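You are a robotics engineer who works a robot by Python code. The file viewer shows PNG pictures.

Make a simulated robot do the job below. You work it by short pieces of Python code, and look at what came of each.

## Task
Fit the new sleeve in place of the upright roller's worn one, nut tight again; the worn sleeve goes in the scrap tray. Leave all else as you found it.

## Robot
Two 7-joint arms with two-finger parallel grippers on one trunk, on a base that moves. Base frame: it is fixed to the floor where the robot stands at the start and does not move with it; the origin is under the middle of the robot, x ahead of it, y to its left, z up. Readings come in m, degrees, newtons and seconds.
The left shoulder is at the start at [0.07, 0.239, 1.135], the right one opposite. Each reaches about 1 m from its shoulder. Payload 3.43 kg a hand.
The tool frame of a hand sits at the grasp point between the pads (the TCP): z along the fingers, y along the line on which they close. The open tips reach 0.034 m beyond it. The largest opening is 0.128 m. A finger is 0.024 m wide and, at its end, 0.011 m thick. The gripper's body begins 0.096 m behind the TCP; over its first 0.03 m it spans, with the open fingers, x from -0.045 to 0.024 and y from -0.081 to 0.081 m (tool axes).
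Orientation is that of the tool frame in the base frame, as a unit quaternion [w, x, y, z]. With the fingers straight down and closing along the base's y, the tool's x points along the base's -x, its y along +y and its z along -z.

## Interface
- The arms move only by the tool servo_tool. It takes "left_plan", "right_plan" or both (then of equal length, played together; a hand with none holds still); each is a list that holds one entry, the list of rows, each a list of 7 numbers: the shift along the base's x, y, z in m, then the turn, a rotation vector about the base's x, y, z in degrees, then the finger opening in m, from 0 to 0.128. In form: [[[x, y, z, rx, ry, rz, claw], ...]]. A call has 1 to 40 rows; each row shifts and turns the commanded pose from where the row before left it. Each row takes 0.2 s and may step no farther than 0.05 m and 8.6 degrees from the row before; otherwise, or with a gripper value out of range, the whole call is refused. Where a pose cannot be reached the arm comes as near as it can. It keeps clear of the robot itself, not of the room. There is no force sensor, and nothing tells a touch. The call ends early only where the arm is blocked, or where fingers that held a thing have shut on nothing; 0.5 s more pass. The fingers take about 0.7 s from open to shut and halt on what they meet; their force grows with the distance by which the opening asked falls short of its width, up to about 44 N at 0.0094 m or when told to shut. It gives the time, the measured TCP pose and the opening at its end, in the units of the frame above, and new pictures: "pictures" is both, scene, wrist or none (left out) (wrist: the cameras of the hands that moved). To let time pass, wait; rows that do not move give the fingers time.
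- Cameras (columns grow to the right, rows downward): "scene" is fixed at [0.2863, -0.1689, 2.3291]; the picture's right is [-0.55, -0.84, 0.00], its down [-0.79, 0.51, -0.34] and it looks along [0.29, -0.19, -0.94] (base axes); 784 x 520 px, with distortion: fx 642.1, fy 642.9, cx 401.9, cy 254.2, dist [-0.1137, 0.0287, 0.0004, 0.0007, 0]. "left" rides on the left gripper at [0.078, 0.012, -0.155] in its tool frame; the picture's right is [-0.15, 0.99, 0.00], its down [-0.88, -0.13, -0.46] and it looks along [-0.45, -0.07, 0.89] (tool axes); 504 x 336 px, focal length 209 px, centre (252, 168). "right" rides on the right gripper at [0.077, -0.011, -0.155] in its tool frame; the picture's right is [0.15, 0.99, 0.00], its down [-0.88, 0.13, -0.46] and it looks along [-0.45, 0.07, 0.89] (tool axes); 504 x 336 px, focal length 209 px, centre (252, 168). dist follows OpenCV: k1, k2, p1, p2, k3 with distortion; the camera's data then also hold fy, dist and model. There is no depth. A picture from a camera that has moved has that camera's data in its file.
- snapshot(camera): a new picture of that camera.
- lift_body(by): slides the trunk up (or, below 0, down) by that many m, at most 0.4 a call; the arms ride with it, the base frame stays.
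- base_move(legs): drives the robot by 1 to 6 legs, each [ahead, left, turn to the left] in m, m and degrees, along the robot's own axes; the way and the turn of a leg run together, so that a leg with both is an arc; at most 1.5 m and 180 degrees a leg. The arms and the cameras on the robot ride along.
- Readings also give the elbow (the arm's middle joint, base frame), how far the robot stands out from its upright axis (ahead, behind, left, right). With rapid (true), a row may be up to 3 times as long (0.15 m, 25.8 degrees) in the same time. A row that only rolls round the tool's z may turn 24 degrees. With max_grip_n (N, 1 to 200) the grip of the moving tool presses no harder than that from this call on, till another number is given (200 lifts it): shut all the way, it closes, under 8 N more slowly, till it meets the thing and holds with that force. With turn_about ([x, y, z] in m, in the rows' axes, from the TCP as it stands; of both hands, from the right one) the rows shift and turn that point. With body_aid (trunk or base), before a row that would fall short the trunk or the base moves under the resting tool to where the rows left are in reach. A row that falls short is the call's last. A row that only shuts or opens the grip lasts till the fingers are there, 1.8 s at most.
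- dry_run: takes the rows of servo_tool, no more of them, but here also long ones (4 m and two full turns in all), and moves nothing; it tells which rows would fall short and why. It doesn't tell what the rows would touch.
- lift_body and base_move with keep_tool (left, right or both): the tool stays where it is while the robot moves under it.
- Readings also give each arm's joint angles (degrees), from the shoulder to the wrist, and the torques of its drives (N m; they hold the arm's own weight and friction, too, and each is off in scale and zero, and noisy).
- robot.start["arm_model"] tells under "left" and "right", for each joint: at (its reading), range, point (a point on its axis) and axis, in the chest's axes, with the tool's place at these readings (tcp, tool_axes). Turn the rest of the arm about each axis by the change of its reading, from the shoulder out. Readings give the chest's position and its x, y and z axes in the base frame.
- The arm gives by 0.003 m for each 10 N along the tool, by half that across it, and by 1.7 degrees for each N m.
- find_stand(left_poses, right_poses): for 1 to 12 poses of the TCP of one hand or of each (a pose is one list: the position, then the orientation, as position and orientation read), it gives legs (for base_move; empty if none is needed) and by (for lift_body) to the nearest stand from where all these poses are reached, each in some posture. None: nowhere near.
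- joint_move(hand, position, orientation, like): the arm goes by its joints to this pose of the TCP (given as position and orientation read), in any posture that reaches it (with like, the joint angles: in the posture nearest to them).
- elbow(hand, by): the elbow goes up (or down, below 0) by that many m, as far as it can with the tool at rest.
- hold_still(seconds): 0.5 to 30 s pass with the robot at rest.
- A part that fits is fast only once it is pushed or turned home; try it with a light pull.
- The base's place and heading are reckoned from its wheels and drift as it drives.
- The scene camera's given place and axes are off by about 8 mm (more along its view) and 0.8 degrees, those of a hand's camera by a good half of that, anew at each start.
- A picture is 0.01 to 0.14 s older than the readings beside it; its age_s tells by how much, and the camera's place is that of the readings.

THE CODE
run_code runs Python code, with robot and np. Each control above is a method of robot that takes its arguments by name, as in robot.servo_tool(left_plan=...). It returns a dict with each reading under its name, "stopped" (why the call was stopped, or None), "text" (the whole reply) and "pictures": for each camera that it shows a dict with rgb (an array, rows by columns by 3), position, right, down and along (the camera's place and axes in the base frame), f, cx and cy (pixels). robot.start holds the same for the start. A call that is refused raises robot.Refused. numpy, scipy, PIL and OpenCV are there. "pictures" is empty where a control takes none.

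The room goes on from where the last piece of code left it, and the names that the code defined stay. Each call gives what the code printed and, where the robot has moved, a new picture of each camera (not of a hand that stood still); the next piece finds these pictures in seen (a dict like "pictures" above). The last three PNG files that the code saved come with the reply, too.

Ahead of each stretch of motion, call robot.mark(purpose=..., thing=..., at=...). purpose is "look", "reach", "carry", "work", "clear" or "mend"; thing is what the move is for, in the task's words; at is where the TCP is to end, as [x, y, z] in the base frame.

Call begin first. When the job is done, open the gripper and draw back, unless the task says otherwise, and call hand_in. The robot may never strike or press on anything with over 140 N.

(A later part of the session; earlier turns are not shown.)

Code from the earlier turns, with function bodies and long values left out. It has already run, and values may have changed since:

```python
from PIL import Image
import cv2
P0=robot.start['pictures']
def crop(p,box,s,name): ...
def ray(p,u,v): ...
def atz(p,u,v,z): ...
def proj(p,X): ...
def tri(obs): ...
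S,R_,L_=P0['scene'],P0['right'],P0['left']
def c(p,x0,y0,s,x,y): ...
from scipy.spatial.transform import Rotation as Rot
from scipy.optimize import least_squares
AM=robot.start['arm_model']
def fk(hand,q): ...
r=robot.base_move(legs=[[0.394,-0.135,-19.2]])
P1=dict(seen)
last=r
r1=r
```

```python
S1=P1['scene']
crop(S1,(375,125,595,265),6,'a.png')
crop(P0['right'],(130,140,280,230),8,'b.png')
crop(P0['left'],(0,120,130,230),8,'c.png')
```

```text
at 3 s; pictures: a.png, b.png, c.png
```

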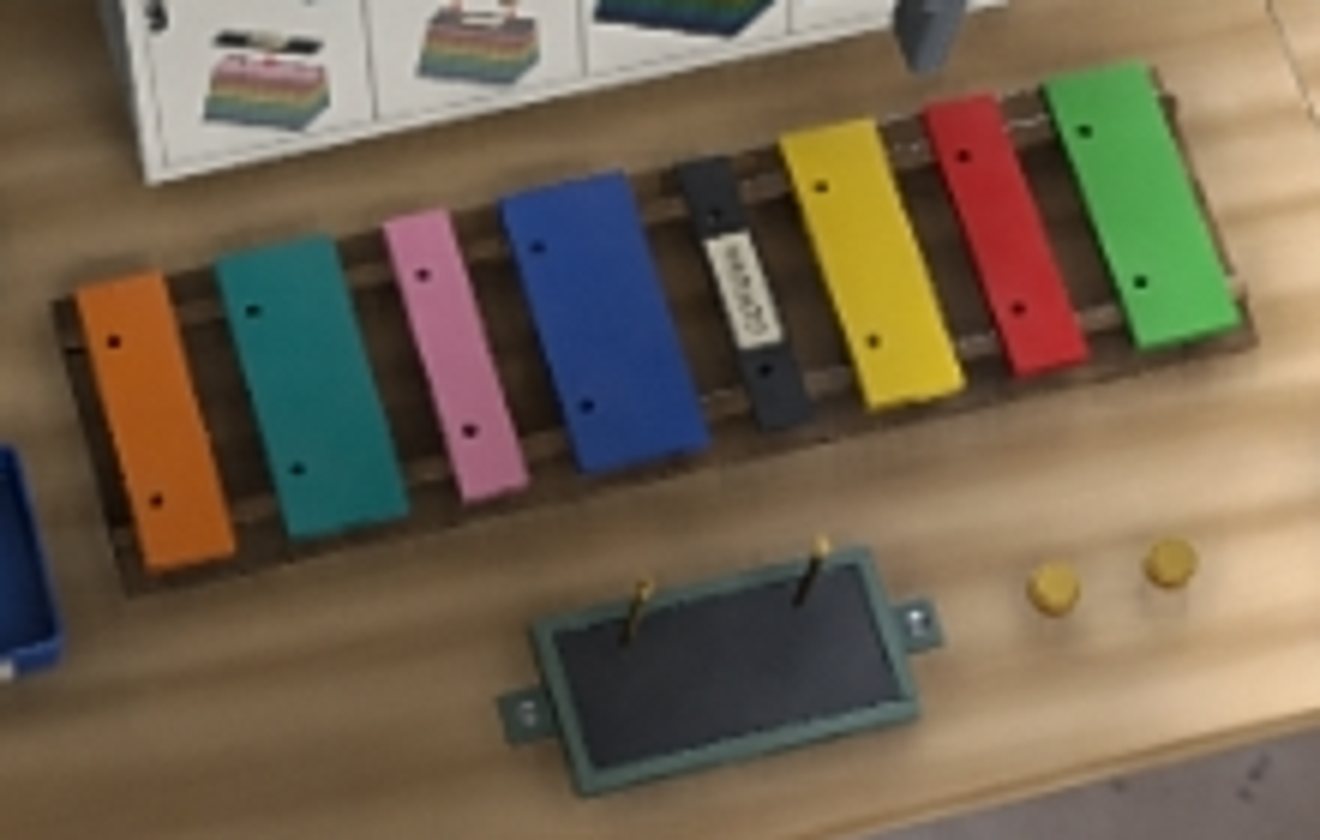

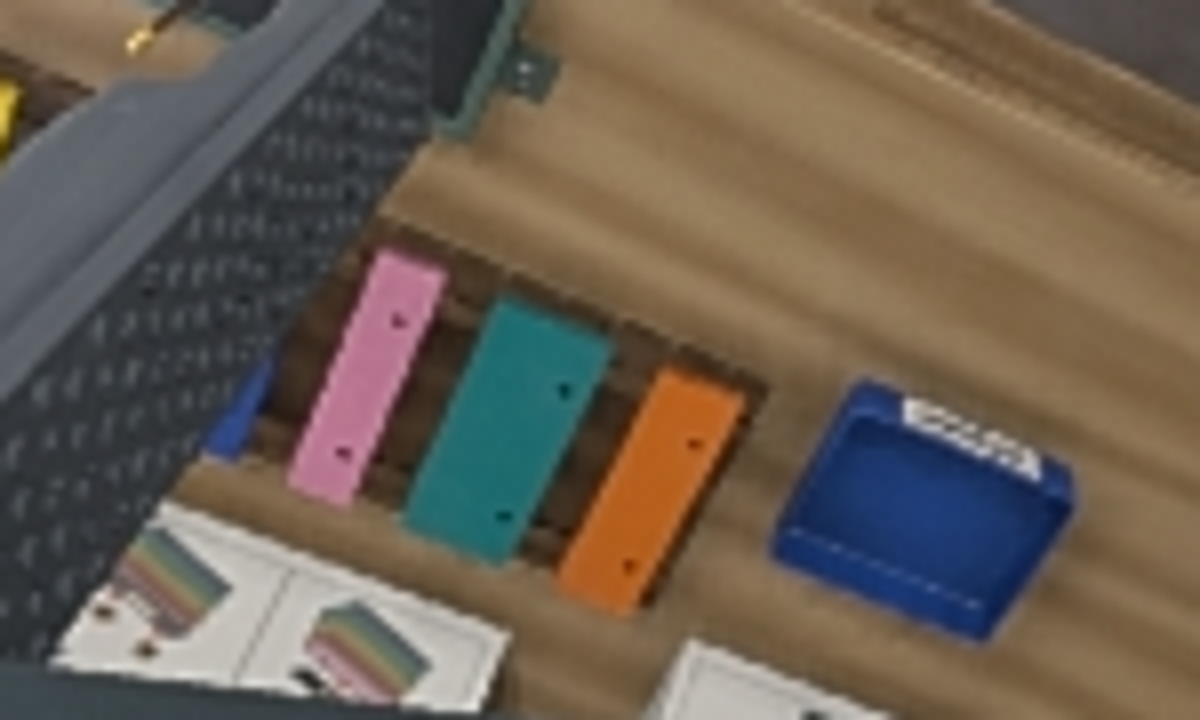

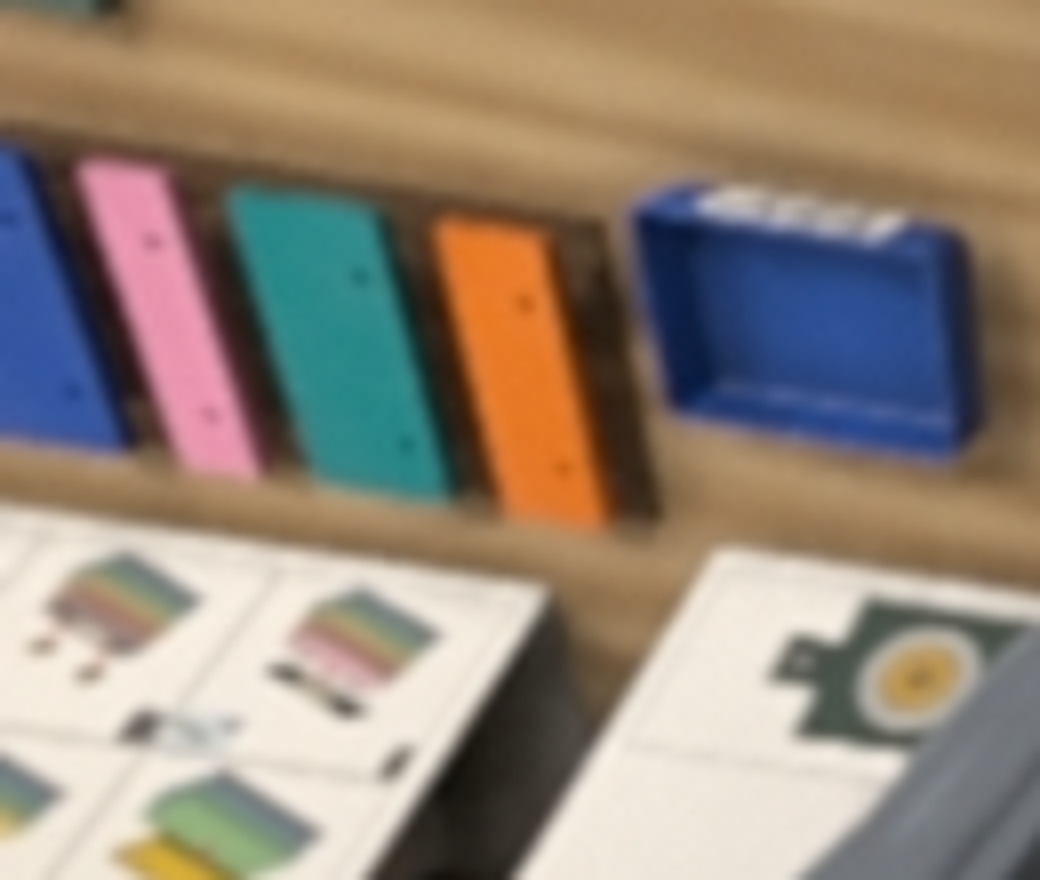

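```python
VIEWS={'S':(S,'scene',0),'R0':(P0['right'],'right',0),'L0':(P0['left'],'left',0),'R1':(P1['right'],'right',1),'L1':(P1['left'],'left',1)}
OBS=[]
def add(view,x0,y0,s,d,sig=0.35):
    for k,(x,y) in d.items(): OBS.append((view,k,x0+x/s,y0+y/s,sig))
add('S',375,125,6,dict(oF=(114,342),oN=(156,500),tF=(253,310),tN=(297,469),pF=(423,274),pN=(470,430),bF=(538,246),bN=(587,405),yF=(821,187),yN=(873,341),rF=(963,156),rN=(1018,308),gF=(1085,131),gN=(1141,282),bsL=(528,713),bsR=(918,623),k1=(1172,561),k2=(1055,586),sbc=(148,185)))
add('S',440,150,6,dict(slv=(1036,271)))
add('S',200,190,6,dict(scR=(463,470),scL=(229,524)))
add('S',180,65,6,dict(cc=(910,624),cBL=(256,856),cBR=(1163,653),cTL=(42,263),c7=(754,462)))
add('R0',20,60,6,dict(slv=(182,234),k1=(508,290),k2=(615,342),bsR=(739,391),bsL=(1053,535),gN=(399,486),gF=(378,605),rN=(511,533),rF=(486,647),yN=(638,586)))
add('R0',130,140,8,dict(pN=(399,320),pF=(344,453),tN=(565,390),tF=(504,516),oN=(694,443),oF=(629,566),sbc=(513,633),cBR=(692,639)))
add('R0',200,150,6,dict(scR=(638,370),scL=(765,427)))
add('L0',0,120,8,dict(pN=(152,241),pF=(209,414),tN=(360,276),tF=(406,444),oN=(525,303),oF=(563,468),bF=(73,391),sbc=(552,587),cBR=(718,546),cc=(918,679)),0.45)
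add('L0',60,100,6,dict(scL=(878,345),scR=(692,312),cBL=(868,634)),0.5)
add('R1',140,50,6,dict(slv=(123,152),k1=(402,139),k2=(516,157),bsR=(648,178),bsL=(1010,235),gN=(335,404),gF=(329,550),rN=(450,420),rF=(439,565),yN=(582,440),yF=(566,581),bN=(835,476),pN=(935,490),pF=(901,627),tN=(1079,511),tF=(1038,646)))
add('R1',320,100,6,dict(oN=(114,228),scR=(774,166),cc=(302,515),cBL=(758,514),c7=(433,682)))
add('L1',110,0,4.5,dict(tN=(35,197),tF=(90,346),oN=(141,178),oF=(190,330),sbc=(194,469),cBR=(294,389),cBL=(958,283),cTL=(1137,666),cc=(460,408),c7=(541,503)),0.45)
def corr(p,cam,cal,odo=None):
    M=np.stack([p['right'],p['down'],p['along']],1).astype(float)
    U,_,Vt=np.linalg.svd(M);M=U@Vt
    e=cal[cam];o=np.array(p['position'])+M@e[:3];M=M@Rot.from_rotvec(e[3:6]).as_matrix()
    if odo is not None:
        Rz=Rot.from_rotvec([0,0,odo[2]]).as_matrix();o=Rz@o+[odo[0],odo[1],0];M=Rz@M
    q=dict(p);q.update(position=o,right=M[:,0],down=M[:,1],along=M[:,2]);
    q['f']=p['f']*(1+e[6]); 
    if 'fy' in p:q['fy']=p['fy']*(1+e[6])
    return q
EXTRA=[]
def BA(verbose=True):
    global CAL,PT,ODO
    names=sorted({o[1] for o in OBS});names=[n for n in names if sum(o[1]==n for o in OBS)>1]
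    obs=[o for o in OBS if o[1] in names]
    X0=[tri([(VIEWS[v][0],u,w) for v,k,u,w,s in obs if k==n])[0] for n in names]
    def unpack(x):
        return dict(scene=x[0:7],left=x[7:14],right=x[14:21]),x[21:24],{n:x[24+3*i:27+3*i] for i,n in enumerate(names)}
    def res(x):
        cal,odo,pt=unpack(x);out=[]
        for v,(p,cam,st) in VIEWS.items():
            oo=[o for o in obs if o[0]==v]
            if not oo: continue
            q=corr(p,cam,cal,odo if st==0 else None)
            uv=proj(q,np.array([pt[o[1]] for o in oo]))
            out+=list(((uv-np.array([[o[2],o[3]] for o in oo]))/np.array([[o[4]] for o in oo])).ravel())
        for cam,(a,b) in dict(scene=(0.008,0.7),left=(0.0035,0.4),right=(0.0035,0.4)).items():
            out+=list(cal[cam][:3]/a)+list(cal[cam][3:6]/np.radians(b))+[cal[cam][6]/0.003]
        out+=[odo[0]/0.01,odo[1]/0.01,odo[2]/0.02]
        hs=[pt[n][2] for n in names if len(n)==2 and n[1] in 'NF'];out+=list((np.array(hs)-np.mean(hs))/0.001)
        out+=[(pt['scL'][2]-pt['scR'][2])/0.0005,(pt['bsL'][2]-pt['bsR'][2])/0.0005,(pt['bsL'][2]-pt['scR'][2])/0.002,(pt['cBL'][2]-pt['cBR'][2])/0.0005]
        for f in EXTRA: out+=list(f(cal,pt))
        return np.array(out)
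    s=least_squares(res,np.r_[np.zeros(24),np.ravel(X0)],loss='soft_l1',f_scale=2,x_scale=0.01)
    CAL,ODO,PT=unpack(s.x)
    sd=np.sqrt(np.diag(np.linalg.inv(s.jac.T@s.jac)));c_,o_,p_=unpack(sd)
    print('rms',np.sqrt(np.mean(s.fun**2)),'max',np.abs(s.fun).max())
    for k in CAL: print(k,CAL[k][:3]*1000,np.degrees(CAL[k][3:6]),CAL[k][6],'sd',c_[k][:3]*1000,np.degrees(c_[k][3:6]))
    print('odo',ODO)
    if verbose:
        for n in names: print(n,PT[n],p_[n]*1000)
BA()
Sc=corr(S,'scene',CAL,ODO)
ax=(PT['scL']+PT['scR'])/2;print(ax)
for z in (1.0,1.02,1.04,1.06): print(atz(Sc,200+188/6,190+264/6,z))
```

```text
rms 0.3319233240208985 max 1.2789156464004594
scene [ 0.5734  0.9813 -0.0919] [-0.6397  0.0147 -0.287 ] -0.0001841142591773912 sd [6.0532 6.4276 6.0968] [0.2321 0.2253 0.2364]
left [-0.3551  0.868  -0.4054] [-0.0327 -0.1107 -0.1583] 0.0003401033972048651 sd [3.11   2.9518 2.8427] [0.2218 0.1839 0.2251]
right [ 0.5298 -0.4033  0.5853] [ 0.1288 -0.0378  0.0622] 2.9269332301794367e-06 sd [3.0347 2.9337 2.817 ] [0.2013 0.1363 0.2129]
odo [-0.0008  0.0041 -0.0054]
bF [ 0.8655 -0.7544  0.7623] [3.674  3.2224 5.4874]
bN [ 0.7889 -0.7273  0.7623] [3.4653 2.9851 5.4556]
bsL [ 0.6873 -0.6252  0.7463] [3.3785 2.7921 5.5997]
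bsR [ 0.6274 -0.7958  0.7462] [3.5664 3.2748 5.6091]
c7 [ 1.1064 -0.41    0.8709] [3.9751 3.0346 4.9681]
cBL [ 1.1269 -0.1404  0.7472] [4.6597 3.9694 5.5884]
cBR [ 0.987  -0.5368  0.7472] [3.7511 2.9039 5.5836]
cTL [ 1.2637 -0.1913  1.0158] [5.2623 3.9454 6.0541]
cc [ 1.045  -0.4414  0.7864] [3.8805 2.9473 5.3282]
gF [ 0.7772 -1.0033  0.7623] [3.8327 4.1926 5.4568]
gN [ 0.7015 -0.9762  0.7623] [3.7542 4.0315 5.4531]
k1 [ 0.5885 -0.9093  0.747 ] [3.8308 3.8703 6.1785]
k2 [ 0.6071 -0.8565  0.7495] [3.7194 3.6134 6.1914]
oF [ 0.9309 -0.567   0.7624] [3.632  2.7681 5.4138]
oN [ 0.8554 -0.5403  0.7622] [3.4521 2.6848 5.3861]
pF [ 0.8828 -0.7025  0.7626] [3.6058 2.9494 5.4484]
pN [ 0.8071 -0.676   0.7623] [3.4481 2.8364 5.4525]
rF [ 0.7971 -0.9471  0.7623] [3.7498 3.8928 5.458 ]
rN [ 0.7213 -0.9203  0.7624] [3.6521 3.7388 5.4548]
sbc [ 0.9966 -0.6271  0.745 ] [3.8621 3.0072 5.7142]
scL [ 0.9298 -0.0832  0.7464] [4.1648 4.0015 5.5509]
scR [ 0.895  -0.1812  0.7464] [3.8606 3.5608 5.5343]
slv [ 0.5695 -1.0238  0.7968] [3.9814 4.4544 5.756 ]
tF [ 0.9095 -0.6277  0.7625] [3.5795 2.7981 5.3996]
tN [ 0.834  -0.601   0.7621] [3.4371 2.7121 5.4018]
yF [ 0.8199 -0.8813  0.7624] [3.6864 3.5877 5.4649]
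yN [ 0.7444 -0.8548  0.7623] [3.5555 3.4287 5.4545]
[ 0.9124 -0.1322  0.7464]
[ 0.9242 -0.1315  1.    ]
[ 0.9146 -0.132   1.02  ]
[ 0.9049 -0.1326  1.04  ]
[ 0.8953 -0.1331  1.06  ]
at 3 s; pictures: none, as the robot has not moved
```

```python
H=np.radians(-19.3);N_=np.array([np.cos(H),np.sin(H),0]);T_=np.array([-np.sin(H),np.cos(H),0]);Z_=np.array([0,0,1.])
def q2R(q): return Rot.from_quat([q[1],q[2],q[3],q[0]])
def R2q(R): q=R.as_quat();return [q[3],q[0],q[1],q[2]]
DOWN=Rot.from_matrix(np.diag([-1.,1,-1]))
def Rd(yaw): return Rot.from_euler('z',yaw,degrees=True)*DOWN
def pose(hand,r=None):
    r=r or last
    return np.array(r[hand+'_position']),q2R(r[hand+'_orientation']),r[hand+'_width']
def yaw_of(R): m=(R*DOWN.inv()).as_matrix();return np.degrees(np.arctan2(m[1,0],m[0,0]))
MOUNT={}
for h in ('left','right'):
    p,R,w=pose(h,r1);c_=P1[h]
    MOUNT[h]=(R.inv().apply(c_['position']-p),R.inv().as_matrix()@np.stack([c_['right'],c_['down'],c_['along']],1))
def camat(h,p,R):
    M=R.as_matrix()@MOUNT[h][1]
    return dict(position=p+R.apply(MOUNT[h][0]),right=M[:,0],down=M[:,1],along=M[:,2],f=208.7,cx=252.,cy=168.)
CMD={h:list(pose(h)) for h in ('left','right')}
from scipy.interpolate import PchipInterpolator
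def plan(start,wps,n,ease=True):
    # smooth path from start through waypoints (pos,Rot,width) in n rows
    pts=[start]+list(wps)
    R0=start[1]
    Y=np.array([np.r_[p,(R*R0.inv()).as_rotvec(),w] for p,R,w in pts])
    d=[max(np.linalg.norm(Y[i+1,:3]-Y[i,:3])/0.05,np.degrees(np.linalg.norm(Y[i+1,3:6]-Y[i,3:6]))/8.6,1e-3) for i in range(len(pts)-1)]
    s=np.r_[0,np.cumsum(d)];s/=s[-1]
    f=PchipInterpolator(s,Y)
    k=np.arange(n)+0.5
    v=np.minimum(1,np.minimum(k,n-k)/min(3,n/2)) if ease else np.ones(n)
    u=np.r_[0,np.cumsum(v)];u/=u[-1]
    Q=f(u);rows=[]
    for i in range(n):
        dR=Rot.from_rotvec(Q[i+1,3:6])*Rot.from_rotvec(Q[i,3:6]).inv()
        rows.append([float(a) for a in np.r_[Q[i+1,:3]-Q[i,:3],np.degrees(dR.as_rotvec()),np.clip(Q[i+1,6],0,0.128)]])
    return rows
def plans(left=None,right=None,vmax=0.042,wmax=7.8,nmin=2):
    for n in range(nmin,41):
        out={}
        for h,w in (('left',left),('right',right)):
            if w: out[h+'_plan']=[plan(CMD[h],w,n)]
        A=np.vstack([o[0] for o in out.values()])
        if np.linalg.norm(A[:,:3],axis=1).max()<=vmax and np.linalg.norm(A[:,3:6],axis=1).max()<=wmax: return out
    raise Exception('too long')
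def show(r,hands=('left','right')):
    print('t',r['t'],'stopped',r['stopped'],'chest',r['chest position'])
    for h in hands:
        p,R,w=pose(h,r)
        print(h,p,'yaw %.1f'%yaw_of(R),'z',R.apply([0,0,1]),'w',w,'err mm',(p-CMD[h][0])*1000,'rot err',np.degrees((R*CMD[h][1].inv()).as_rotvec()).round(2))
        print('   q',r[h+'_joint angles'],'tau',r[h+'_joint torques'],'elbow',r[h+'_elbow'])
def run(pl,quiet=False,**kw):
    global last
    r=robot.servo_tool(**pl,**kw);last=r
    for h in ('left','right'):
        for row in pl.get(h+'_plan',[[]])[0]:
            CMD[h]=[CMD[h][0]+np.array(row[:3]),Rot.from_rotvec(np.radians(row[3:6]))*CMD[h][1],row[6]]
    if not quiet: show(r,[h for h in ('left','right') if h+'_plan' in pl])
    if r['stopped']: print(r['text'])
    return r
def go(left=None,right=None,vmax=0.042,wmax=7.8,nmin=2,**kw): return run(plans(left,right,vmax,wmax,nmin),**kw)
AX=np.array([0.9124,-0.1322,0])
RW=(AX-0.16*T_+0.04*N_+0.97*Z_,Rot.from_rotvec(N_*np.radians(40))*Rd(-19.3),0.08)
print(RW[0],proj(camat('right',RW[0],RW[1]),[AX+z*Z_ for z in (0.9,0.95,1.0,1.025,1.06,1.1)]))
LW=(AX+1.14*Z_,Rd(-45),0.07)
pl=plans(left=[(AX+[0.03,-0.035,1.19],Rd(-38),0.08),LW],right=[RW])
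print(len(pl['left_plan'][0]))
d=robot.dry_run(**pl);print(d['text'])
```

```text
[ 0.8973 -0.2964  0.97  ] [[309.5113 100.2135]
 [341.0623 108.9926]
 [381.1523 120.1477]
 [405.5615 126.9396]
 [446.3593 138.2917]
 [505.9616 154.8761]]
18
right hand would fall short: row 15, 16, 17, 18 (row 15: joint 1, 2 at its end (1 is at the shoulder); short by 0.037 m and 2.0 degrees; another posture of the arm reaches the last pose; with body_aid the robot looks for a place from which the rows are in reach)
at 3 s; pictures: scene
```

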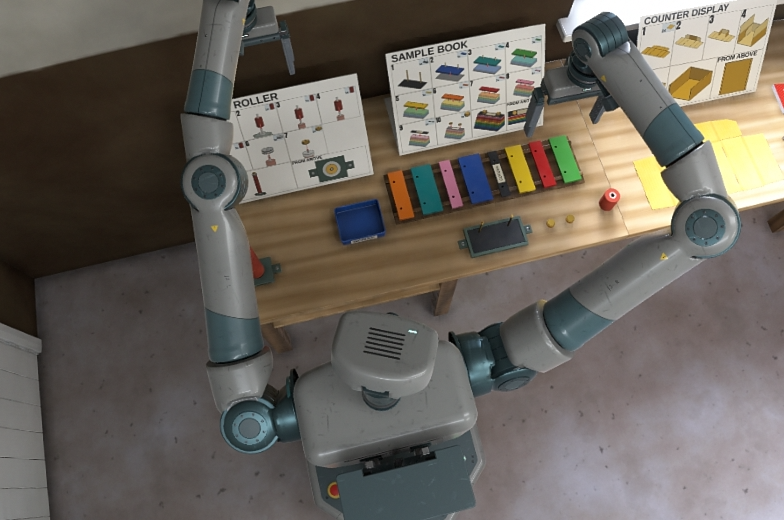

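```python
def chest(r=None):
    r=r or last
    return np.array(r['chest position']),np.array(r['chest axes']).T
def ik(hand,p,R,q0,wq=1e-4,ch=None,margin=0):
    cp,cR=ch or chest()
    pl_=cR.T@(p-cp);Rl=cR.T@R.as_matrix();rg=np.array(AM[hand]['range'])
    def res(q):
        a,B,_=fk(hand,q)
        return np.r_[(a-pl_)*10,Rot.from_matrix(B@Rl.T).as_rotvec()*2,(q-q0)*wq]
    s=least_squares(res,np.clip(q0,rg[:,0]+margin+.1,rg[:,1]-margin-.1),bounds=(rg[:,0]+margin,rg[:,1]-margin))
    return s.x,np.linalg.norm(s.fun[:3])/10,cp+cR@fk(hand,s.x)[2][3]
np.set_printoptions(linewidth=160)
rng=np.random.default_rng(0)
def allik(hand,p,R,n=12,**kw):
    rg=np.array(AM[hand]['range'])
    for i in range(n):
        q,e,el=ik(hand,p,R,rng.uniform(rg[:,0],rg[:,1]),wq=2e-5,**kw)
        if e<0.002: print(q.round(0),round(e,4),el)
print('roller');allik('right',AX+1.02*Z_,Rd(-19),20)
print('roller hi');allik('right',AX+1.12*Z_,Rd(-19),20)
print('wait');allik('right',RW[0],RW[1],20)
print('sleeve');allik('right',PT['slv'],Rd(-100),20)
print('left');allik('left',AX+1.05*Z_,Rd(-45),20)
```

```text
roller
[ 131.  -23. -123.   73.  148.  -65.   70.] 0.0 [ 0.6979 -0.3648  1.3756]
[100. -16. -82.  73. -83.  98. -90.] 0.0 [ 0.7747 -0.4373  1.2069]
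[113. -16. -99.  73. -65.  82. -94.] 0.0 [ 0.753  -0.429   1.2865]
[  86.  -20.  -64.   73.   77. -115.   89.] 0.0 [ 0.779  -0.4119  1.1204]
[  89.  -19.  -68.   73.   82. -111.   90.] 0.0 [ 0.7799 -0.4201  1.1378]
[  86.  -20.  -64.   73.   77. -115.   89.] 0.0 [ 0.779  -0.4119  1.1204]
[  86.  -20.  -64.   73.   77. -115.   89.] 0.0 [ 0.779  -0.4119  1.1204]
[106. -16. -91.  73. -74.  90. -91.] 0.0 [ 0.7657 -0.4369  1.248 ]
roller hi
[ 99. -21. -63.  66. -91. 115. -92.] 0.0 [ 0.7714 -0.4052  1.2145]
[ 99. -21. -63.  66. -91. 115. -92.] 0.0 [ 0.7714 -0.4052  1.2145]
[ 100.  -21.  -63.   66.   89. -115.   88.] 0.0 [ 0.7713 -0.4052  1.2146]
[ 103.  -19.  -68.   66.   94. -111.   88.] 0.0 [ 0.7678 -0.4128  1.2346]
[117. -17. -89.  66. 116. -94.  83.] 0.0 [ 0.7402 -0.4206  1.3159]
[ 111.  -17.  -81.   66.  108. -101.   86.] 0.0 [ 0.7531 -0.4221  1.2851]
[117. -17. -90.  66. -63.  94. -97.] 0.0 [ 0.738  -0.4199  1.3205]
wait
[ 65.  18. -55. 110. -99.  82. -98.] 0.0 [ 0.6784 -0.6779  0.98  ]
[ 131.    6. -145.  110. -150.  -17.  -10.] 0.0 [ 0.6643 -0.5847  1.3956]
[ 101.   25. -102.  110.  104.  -40.   80.] 0.0 [ 0.6722 -0.7237  1.2063]
[ 115.   20. -120.  110.  123.  -25.   67.] 0.0 [ 0.669  -0.689   1.2938]
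[  61.   15.  -48.  110. -102.   89. -100.] 0.0 [ 0.6789 -0.6529  0.9491]
[ 131.    7. -144.  110.   27.   16.  172.] 0.0 [ 0.6645 -0.5883  1.3935]
[ 131.    7. -144.  110.   27.   16.  172.] 0.0 [ 0.6645 -0.5883  1.3935]
[ 123.   15. -132.  110.  -30.   17. -136.] 0.0 [ 0.6669 -0.6504  1.3444]
[  48.   -3.  -25.  110.   62. -115.   71.] 0.0 [ 0.6794 -0.5246  0.8696]
[  48.   -3.  -25.  110.   62. -115.   71.] 0.0 [ 0.6794 -0.5246  0.8696]
[ 96.  26. -95. 110.  99. -46.  81.] 0.0 [ 0.6733 -0.7289  1.1726]
[ 86.  26. -82. 110. -87.  57. -97.] 0.0 [ 0.6751 -0.7282  1.1113]
sleeve
[  54.   19.   65.   81.  -46. -115.   -1.] 0.0 [ 0.6059 -0.7103  0.9111]
[ 93.  17. 110.  81.  84.  70. 164.] 0.0 [ 0.6793 -0.7243  1.1451]
[-46. 123. -13.  81. 141. -40.  58.] 0.0 [ 0.4071 -0.8502  1.2734]
[  18.   54.   16.   81.   46. -115.   62.] 0.0 [ 0.3344 -0.8131  0.9112]
[  59.   16.   71.   81.  -54. -110.   -6.] 0.0 [ 0.632  -0.7052  0.938 ]
[  89.   84. -106.   81.  -88.   74. -102.] 0.0 [ 0.2823 -0.8711  1.1258]
[  19.   77.  -18.   81. -102.   89. -104.] 0.0 [ 0.2738 -0.8599  1.0451]
[  17.   56.   14.   81.   49. -113.   64.] 0.0 [ 0.3251 -0.8184  0.921 ]
[-49. 131. -21.  81. 161. -36.  44.] 0.0 [ 0.4533 -0.8354  1.2885]
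[  54.   18.   65.   81.  -46. -115.   -1.] 0.0 [ 0.6072 -0.7101  0.9123]
[  75.   84.  -90.   81.  -89.   76. -102.] 0.0 [ 0.2799 -0.8704  1.1166]
[ 123.   81. -147.   81.  -81.   67. -103.] 0.0 [ 0.295  -0.8724  1.1599]
[  84.   84.  -99.   81.  -88.   74. -102.] 0.0 [ 0.2813 -0.8708  1.122 ]
[ -44.  119.   -9.   81.  -48.   44. -116.] 0.0 [ 0.3833 -0.8569  1.2606]
[  37.   82.  -45.   81.  -95.   81. -102.] 0.0 [ 0.2745 -0.8669  1.0855]
left
[  87.   46.  -60.  119.  103. -115.   50.] 0.0 [0.9053 0.1714 1.1373]
[ 149.   33. -147.  119.  -51.   60. -156.] 0.0 [0.783  0.141  1.4377]
[110.  50. -91. 119. 108. -96.  44.] 0.0 [0.8777 0.2008 1.2384]
[  87.   46.  -60.  119.  103. -115.   50.] 0.0 [0.9053 0.1714 1.1373]
[ 143.   39. -136.  119.  122.  -68.   31.] 0.0 [0.8081 0.1698 1.3969]
[116.  50. -99. 119. 110. -92.  43.] 0.0 [0.8681 0.2024 1.2656]
[ 102.   50.  -80.  119.  -74.  102. -134.] 0.0 [0.8884 0.1951 1.2043]
at 3 s; pictures: none, as the robot has not moved
```

```python
qW,e,el=ik('right',RW[0],RW[1],np.array([92,26,-90,110,-83,50,-98.]));print(qW,e,el)
q0=np.array(last['right_joint angles']);cp,cR=chest()
for s in np.linspace(0,1,9):
    a,B,pts=fk('right',q0+(qW-q0)*s);print(round(s,2),a+[0,0,cp[2]],B[:,2],pts[3]+[0,0,cp[2]])
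robot.mark(purpose="reach",thing="roller's nut",at=[0.912,-0.132,1.05])
r=go(left=[(AX+[0.03,-0.035,1.18],Rd(-38),0.08),(AX+1.13*Z_,Rd(-45),0.07)])
```

```text
[ 92.0682  26.2804 -90.2477 110.3422 -83.0885  50.2599 -97.75  ] 1.3507772430591743e-08 [ 0.674  -0.7302  1.1497]
0.0 [ 0.4672 -0.4605  1.2626] [ 0.0061 -0.0014 -1.    ] [ 0.1532 -0.5558  1.4115]
0.12 [ 0.4465 -0.5459  1.2019] [ 0.1266  0.1472 -0.981 ] [ 0.0937 -0.6155  1.3388]
0.25 [ 0.4507 -0.5753  1.1134] [ 0.2183  0.3039 -0.9274] [ 0.0724 -0.6532  1.2452]
0.38 [ 0.4866 -0.5409  1.026 ] [ 0.2671  0.4579 -0.848 ] [ 0.0942 -0.666   1.1506]
0.5 [ 0.5413 -0.4478  0.9665] [ 0.264   0.593  -0.7608] [ 0.1548 -0.6534  1.0753]
0.62 [ 0.589  -0.3128  0.9463] [ 0.2115  0.6912 -0.6911] [ 0.2406 -0.6166  1.0348]
0.75 [ 0.6055 -0.1611  0.9562] [ 0.128   0.7373 -0.6634] [ 0.3331 -0.5587  1.0368]
0.88 [ 0.5823 -0.0204  0.9727] [ 0.046   0.7215 -0.6909] [ 0.4128 -0.4841  1.0794]
1.0 [0.532  0.0848 0.9722] [ 0.0034  0.6413 -0.7673] [ 0.4639 -0.398   1.1525]
t 6.5 stopped None chest [0.3681, -0.1997, 1.1356]
left [ 0.9111 -0.1296  1.1288] yaw -45.0 z [ 0.0018 -0.0008 -1.    ] w 0.0709 err mm [-1.3  2.6 -1.2] rot err [-0.04 -0.11 -0.03]
   q [124.7, 48.2, -97.5, 114.1, -61.7, 97.3, -139.6] tau [22.25, -8.95, 13.66, -3.82, -0.37, -0.11, 0.13] elbow [0.8545, 0.1996, 1.3084]
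at 7 s; pictures: scene, left
```

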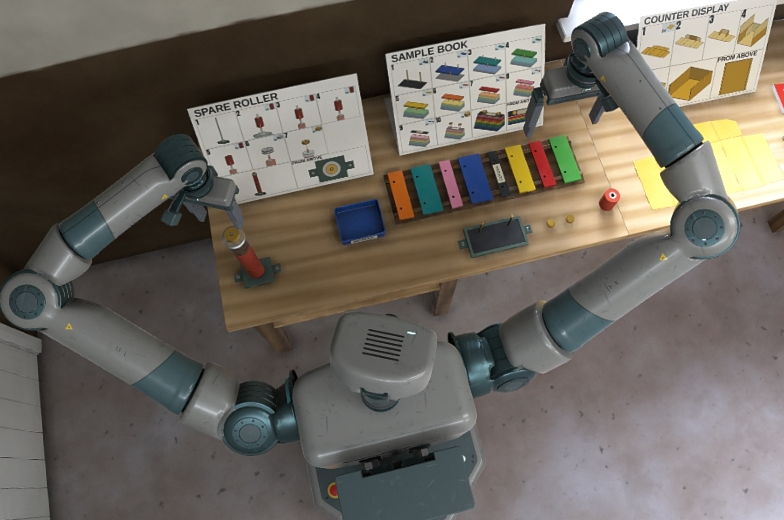

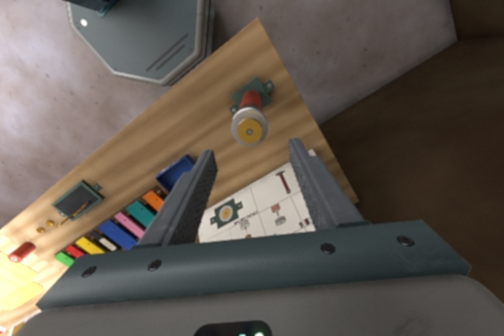

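```python
P2=dict(seen);r2=last
robot.mark(purpose="reach",thing="roller's washer",at=[float(a) for a in RW[0]])
r=robot.joint_move(hand='right',position=[float(a) for a in RW[0]],orientation=[float(a) for a in R2q(RW[1])],like=[float(a) for a in qW]);last=r
CMD['right']=[RW[0].copy(),RW[1],0.128]
show(r)
```

```text
t 13.2 stopped None chest [0.371, -0.1983, 1.1376]
left [ 0.9114 -0.127   1.1303] yaw -45.0 z [ 0.0003 -0.0045 -1.    ] w 0.0709 err mm [-1.   5.2  0.3] rot err [-0.26 -0.02 -0.03]
   q [124.8, 48.5, -97.8, 114.5, -61.7, 97.0, -139.5] tau [22.13, -10.83, 12.2, -3.17, -0.44, -0.25, 0.37] elbow [0.849, 0.2023, 1.31]
right [ 0.8984 -0.2951  0.9694] yaw -19.3 z [ 0.2126  0.6094 -0.7638] w 0.1278 err mm [ 1.1303  1.3287 -0.6   ] rot err [ 0.22  0.02 -0.03]
   q [90.3, 26.7, -88.1, 111.5, -85.0, 51.8, -96.6] tau [25.64, -0.89, 10.61, -0.4, 0.07, -0.69, -0.09] elbow [0.6713, -0.7318, 1.1401]
at 13 s; pictures: scene, right
```

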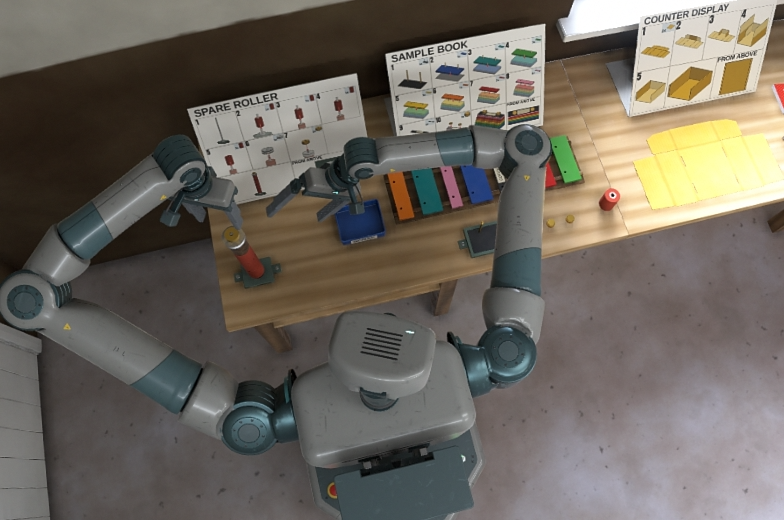

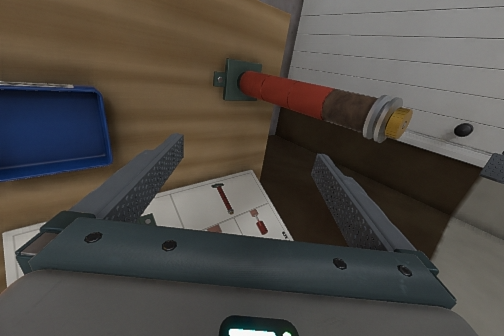

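```python
P3=dict(seen);r3=last
sl=robot.snapshot(camera='left');print(sl['text'])
P3['left']=sl['pictures']['left']
def ortho(p,cam,centre,half=(0.05,0.05),res=0.0001,name=None,grid=0.01,plane='v',ex=None,gain=1.0):
    # picture resampled on a plane through centre: vertical facing the camera, or horizontal
    q=corr(p,cam,CAL,ODO if cam=='scene' else None)
    if plane=='v':
        d=centre-q['position'];d[2]=0;d/=np.linalg.norm(d);ex=np.cross(d,Z_) if ex is None else ex;ey=Z_
    else:
        ex=np.array([1.,0,0]) if ex is None else ex;ey=np.cross(Z_,ex)
    nx,ny=int(round(2*half[0]/res)),int(round(2*half[1]/res))
    a=(np.arange(nx)+.5)*res-half[0];b=half[1]-(np.arange(ny)+.5)*res
    X=centre+a[None,:,None]*ex+b[:,None,None]*ey
    uv=proj(q,X.reshape(-1,3)).reshape(ny,nx,2).astype(np.float32)-0.5
    im=cv2.remap(np.ascontiguousarray(p['rgb']),uv[...,0],uv[...,1],cv2.INTER_CUBIC)
    im=np.clip(im.astype(float)*gain,0,255).astype(np.uint8)
    raw=im.copy()
    if grid:
        for k in range(-30,31):
            x=int(round((k*grid+half[0])/res));y=int(round((half[1]-k*grid)/res))
            for j in range(-30,31):
                yy=int(round((half[1]-j*grid)/res))
                cv2.drawMarker(im,(x,yy),(0,255,255) if k or j else (255,0,255),cv2.MARKER_CROSS,7 if k or j else 17,1)
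            if 0<y<ny: cv2.putText(im,'%.3f'%(centre@ey+k*grid),(2,y),0,0.45,(255,255,0),1)
    if name: Image.fromarray(im).save(name)
    return raw,im
ortho(P3['right'],'right',AX+0.98*Z_,(0.05,0.06),0.00012,'a.png',gain=1.4)
crop(P3['left'],(210,70,290,160),11,'b.png')
crop(P3['right'],(200,45,430,155),6,'c.png')
```

```text
taken
at 13 s; pictures: a.png, b.png, c.png
```

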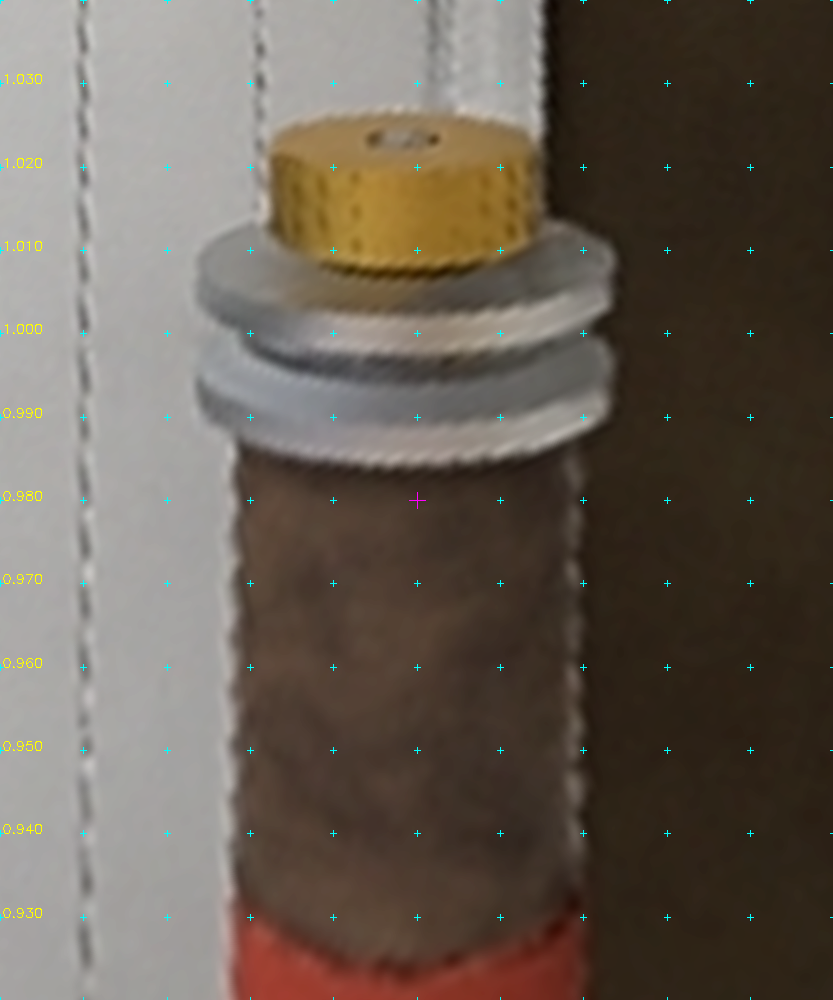

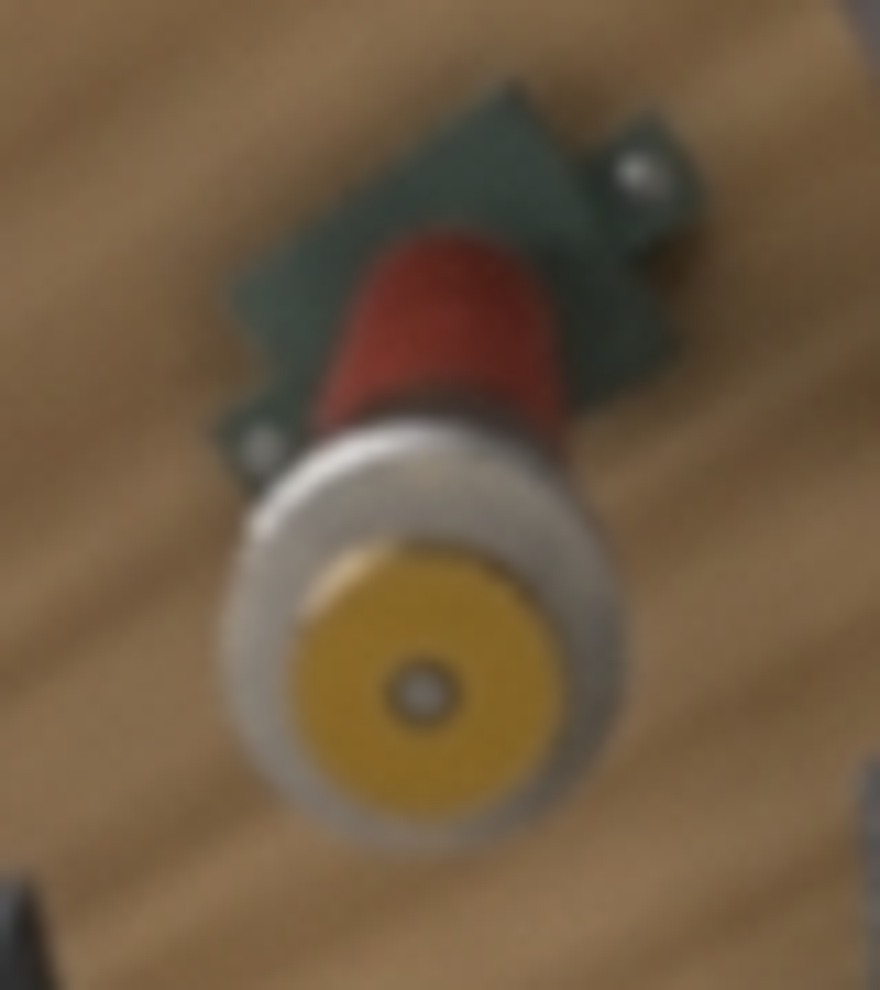

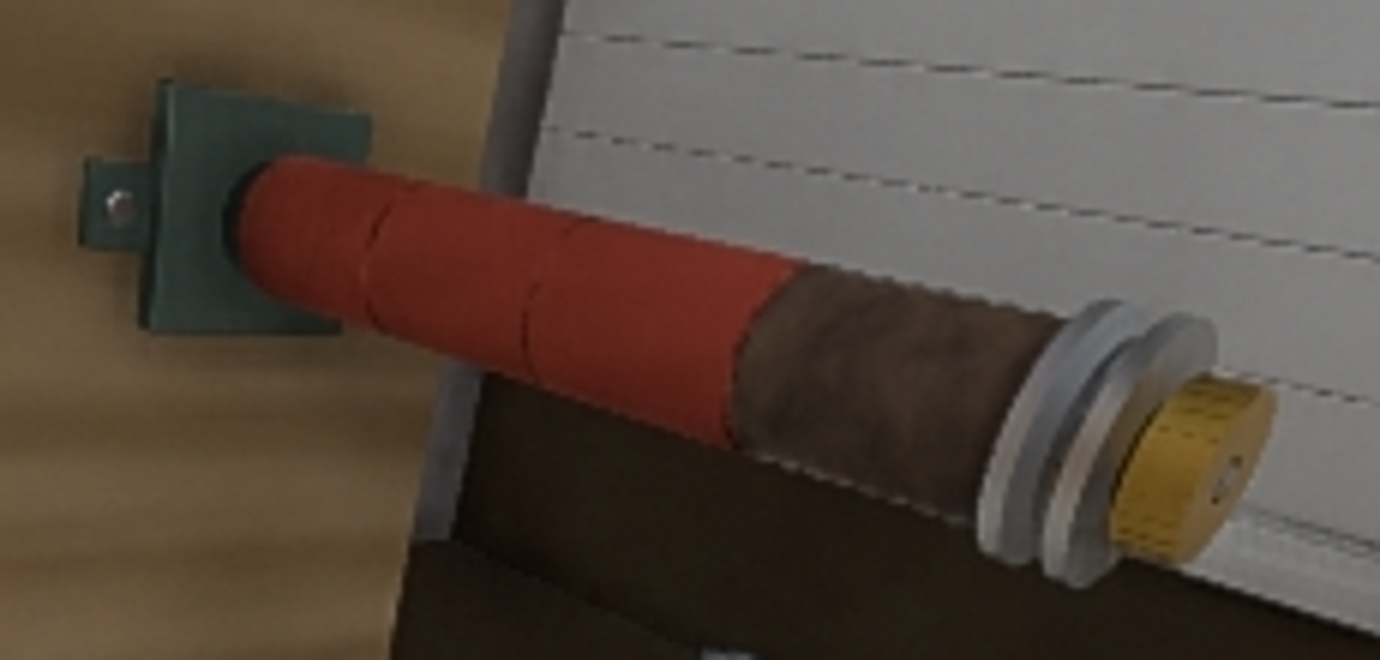

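```python
def tiles(items,name):
    ims=[]
    for p,box,s in items:
        im=Image.fromarray(p['rgb']).crop(box);ims.append(np.array(im.resize((int(im.width*s),int(im.height*s)),Image.BICUBIC)))
    h=max(i.shape[0] for i in ims)
    Image.fromarray(np.hstack([np.pad(i,((0,h-i.shape[0]),(0,0),(0,0))) for i in ims])).save(name)
crop(P3['left'],(0,160,170,275),7,'a.png')
crop(P3['left'],(180,125,330,245),8,'b.png')
tiles([(P3['right'],(150,120,200,180),12),(P3['right'],(300,140,350,200),12)],'c.png')
for h,p,w in (('left',P3['left'],0.0709),('right',P3['right'],0.1278)):
    cam=camat(h,np.zeros(3),Rot.identity())
    print(h,proj(cam,[[x,y,0.034] for y in (-w/2,w/2) for x in (0.012,0,-0.012)]))
```

```text
left [[214.2442 145.6788]
 [216.9955 156.9324]
 [219.607  167.6141]
 [287.7292 135.3459]
 [288.5838 147.1333]
 [289.3941 158.3082]]
right [[186.0626 129.7164]
 [186.0043 141.7828]
 [185.9491 153.2134]
 [318.801  148.5835]
 [315.2992 159.6715]
 [311.9747 170.1983]]
at 13 s; pictures: a.png, b.png, c.png
```

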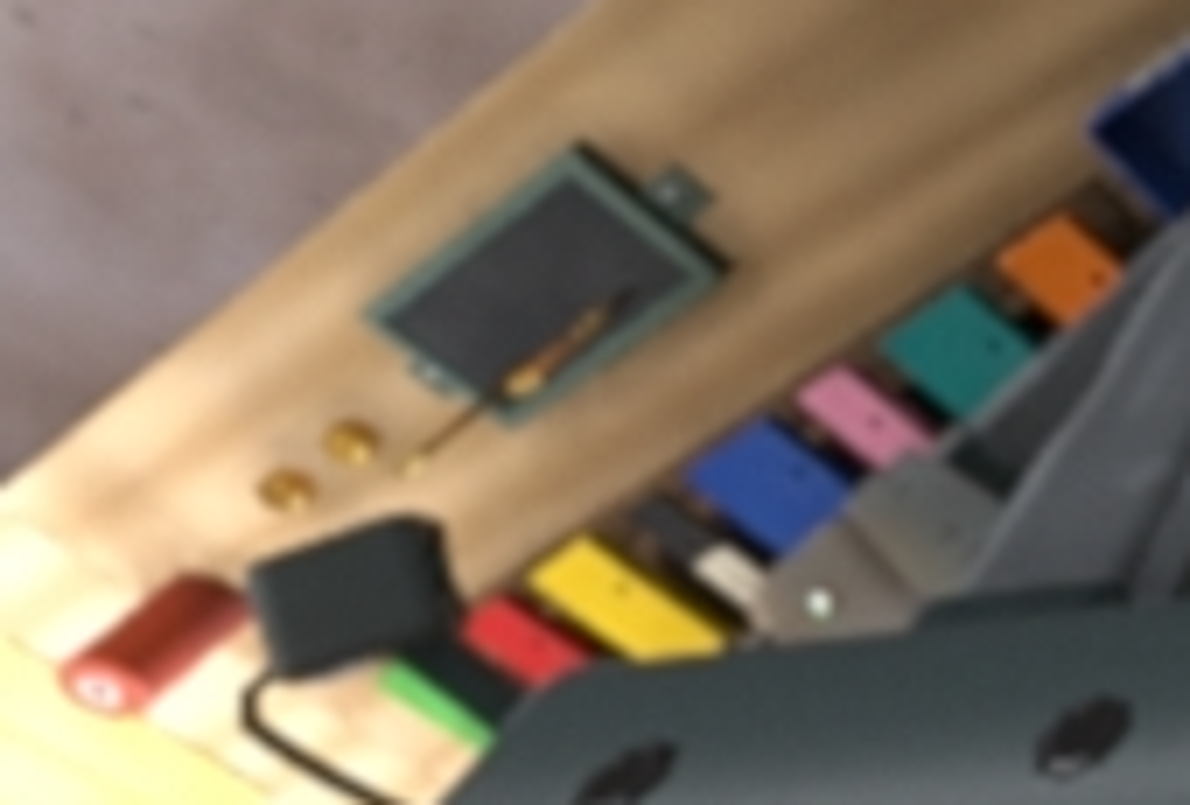

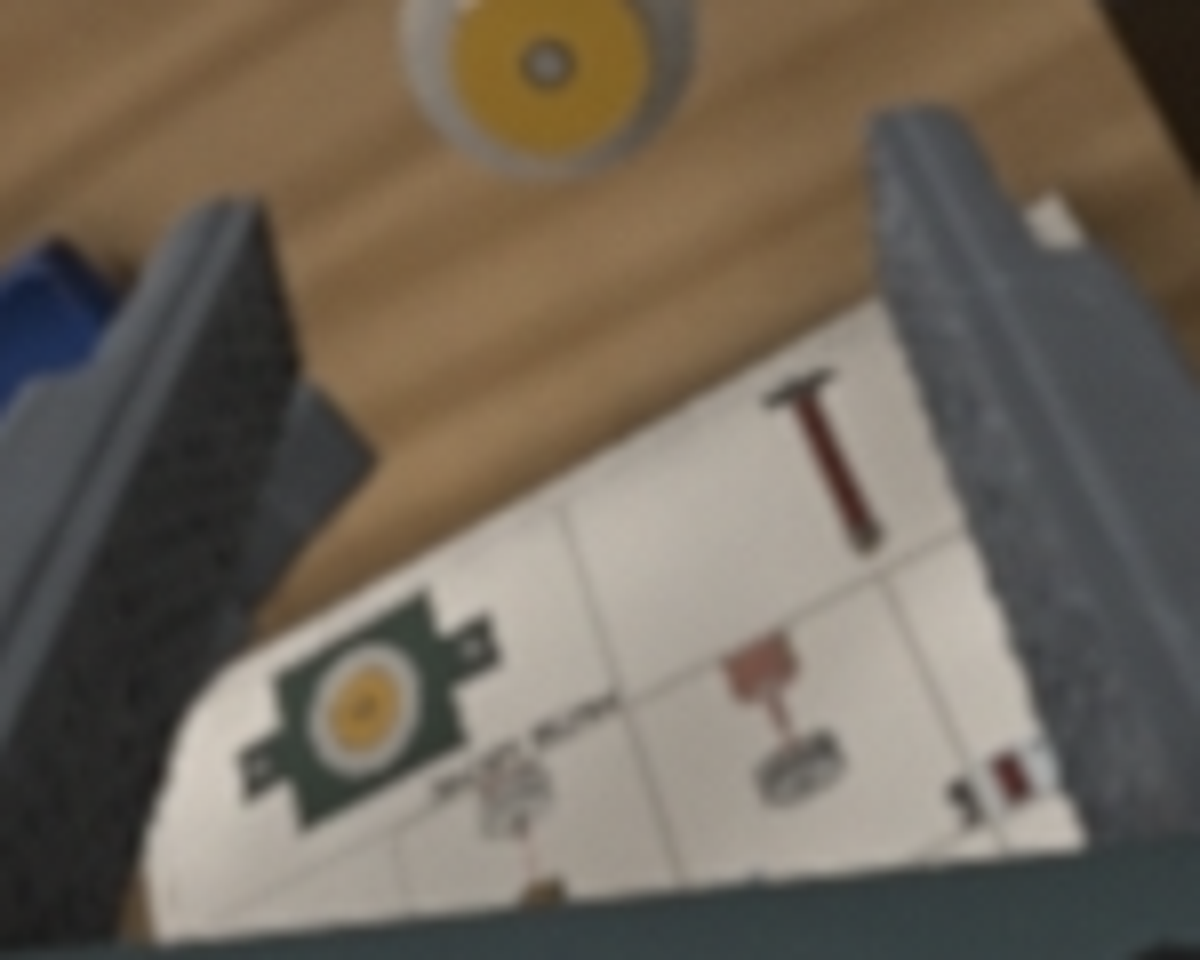

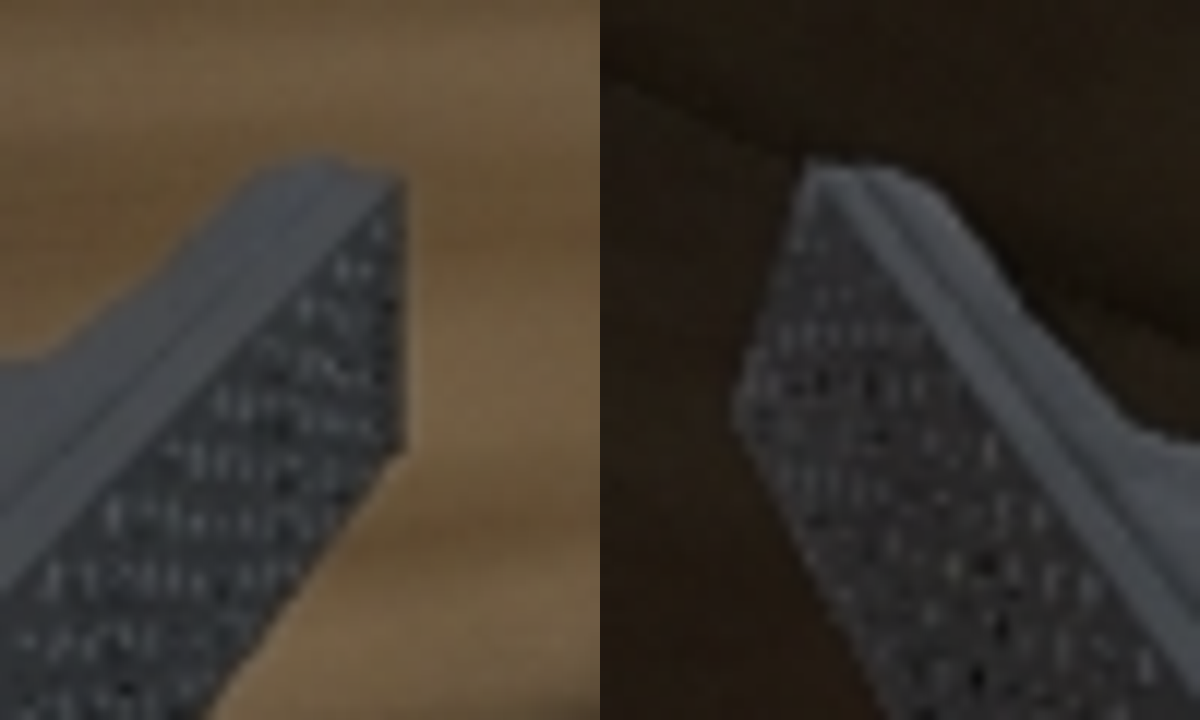

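```python
VIEWS['L3']=(P3['left'],'left',1);VIEWS['R3']=(P3['right'],'right',1)
add('L3',210,70,11,dict(nut0=(424,693),scL=(645,176),scR=(263,447)),0.4)
add('L3',0,160,7,dict(bsL=(672,195),oN=(1100,277),tN=(994,346),pN=(876,423),bN=(798,473),yN=(622,590),slv=(96,689)),0.5)
add('L3',180,125,8,dict(cc=(364,708)),0.4)
add('R3',200,45,6,dict(nut0=(1227,479),scR=(121,207)))
add('S',200,190,6,dict(nut0=(188,264)))
FING=[('right',0.1278,[(183.8,134.6),(183.8,157.6),(317.5,153.5),(311.1,175.2)]),('left',0.0709,[(212.75,149.9),(217.9,171.5),(288.5,140),(289.8,162)])]
def fingers_in_tool(z=0.033):
    for h,w,uv in FING:
        q=corr(camat(h,np.zeros(3),Rot.identity()),h,CAL)
        X=np.array([atz(q,u,v,z) for u,v in uv])*1000;print(h,w,X[:,:2].round(1).tolist(),X.mean(0))
EXTRA=[lambda cal,pt:((pt['scL']+pt['scR'])/2-pt['nut0'])[:2]/0.001]
BA(False);print(PT['nut0'],PT['scL'],PT['scR'],PT['slv']);fingers_in_tool()
crop(P3['right'],(190,160,290,245),10,'a.png')
tiles([(P0['left'],(160,140,210,200),12),(P0['left'],(300,125,350,185),12)],'b.png')
```

```text
rms 0.42991634306451615 max 1.41494498001299
scene [ 3.0073  4.8195 -0.9516] [-0.8056  0.0374 -0.4186] -0.0005048651868237619 sd [5.3512 4.9359 4.5684] [0.1738 0.1862 0.1104]
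left [ 1.823  -3.1808 -2.5791] [ 0.4505 -0.3388 -0.2864] -0.000769268876454405 sd [1.8864 2.149  2.3819] [0.1149 0.1241 0.1007]
right [ 4.9044 -4.3835 -4.6916] [ 0.3425 -0.0328  0.0027] 0.00023998100801098736 sd [2.9001 2.1957 1.9728] [0.1543 0.0955 0.0955]
odo [ 0.0018  0.0053 -0.0058]
[ 0.9034 -0.1293  1.0276] [ 0.9199 -0.0802  0.7509] [ 0.886  -0.1779  0.751 ] [ 0.5625 -1.0164  0.8037]
right 0.1278 [[14.4, -62.5], [-9.6, -62.5], [14.3, 68.1], [-10.3, 68.5]] [ 2.2043  2.8897 33.    ]
left 0.0709 [[13.4, -36.5], [-10.5, -36.6], [13.0, 37.1], [-10.2, 36.8]] [ 1.4407  0.2011 33.    ]
at 13 s; pictures: a.png, b.png
```

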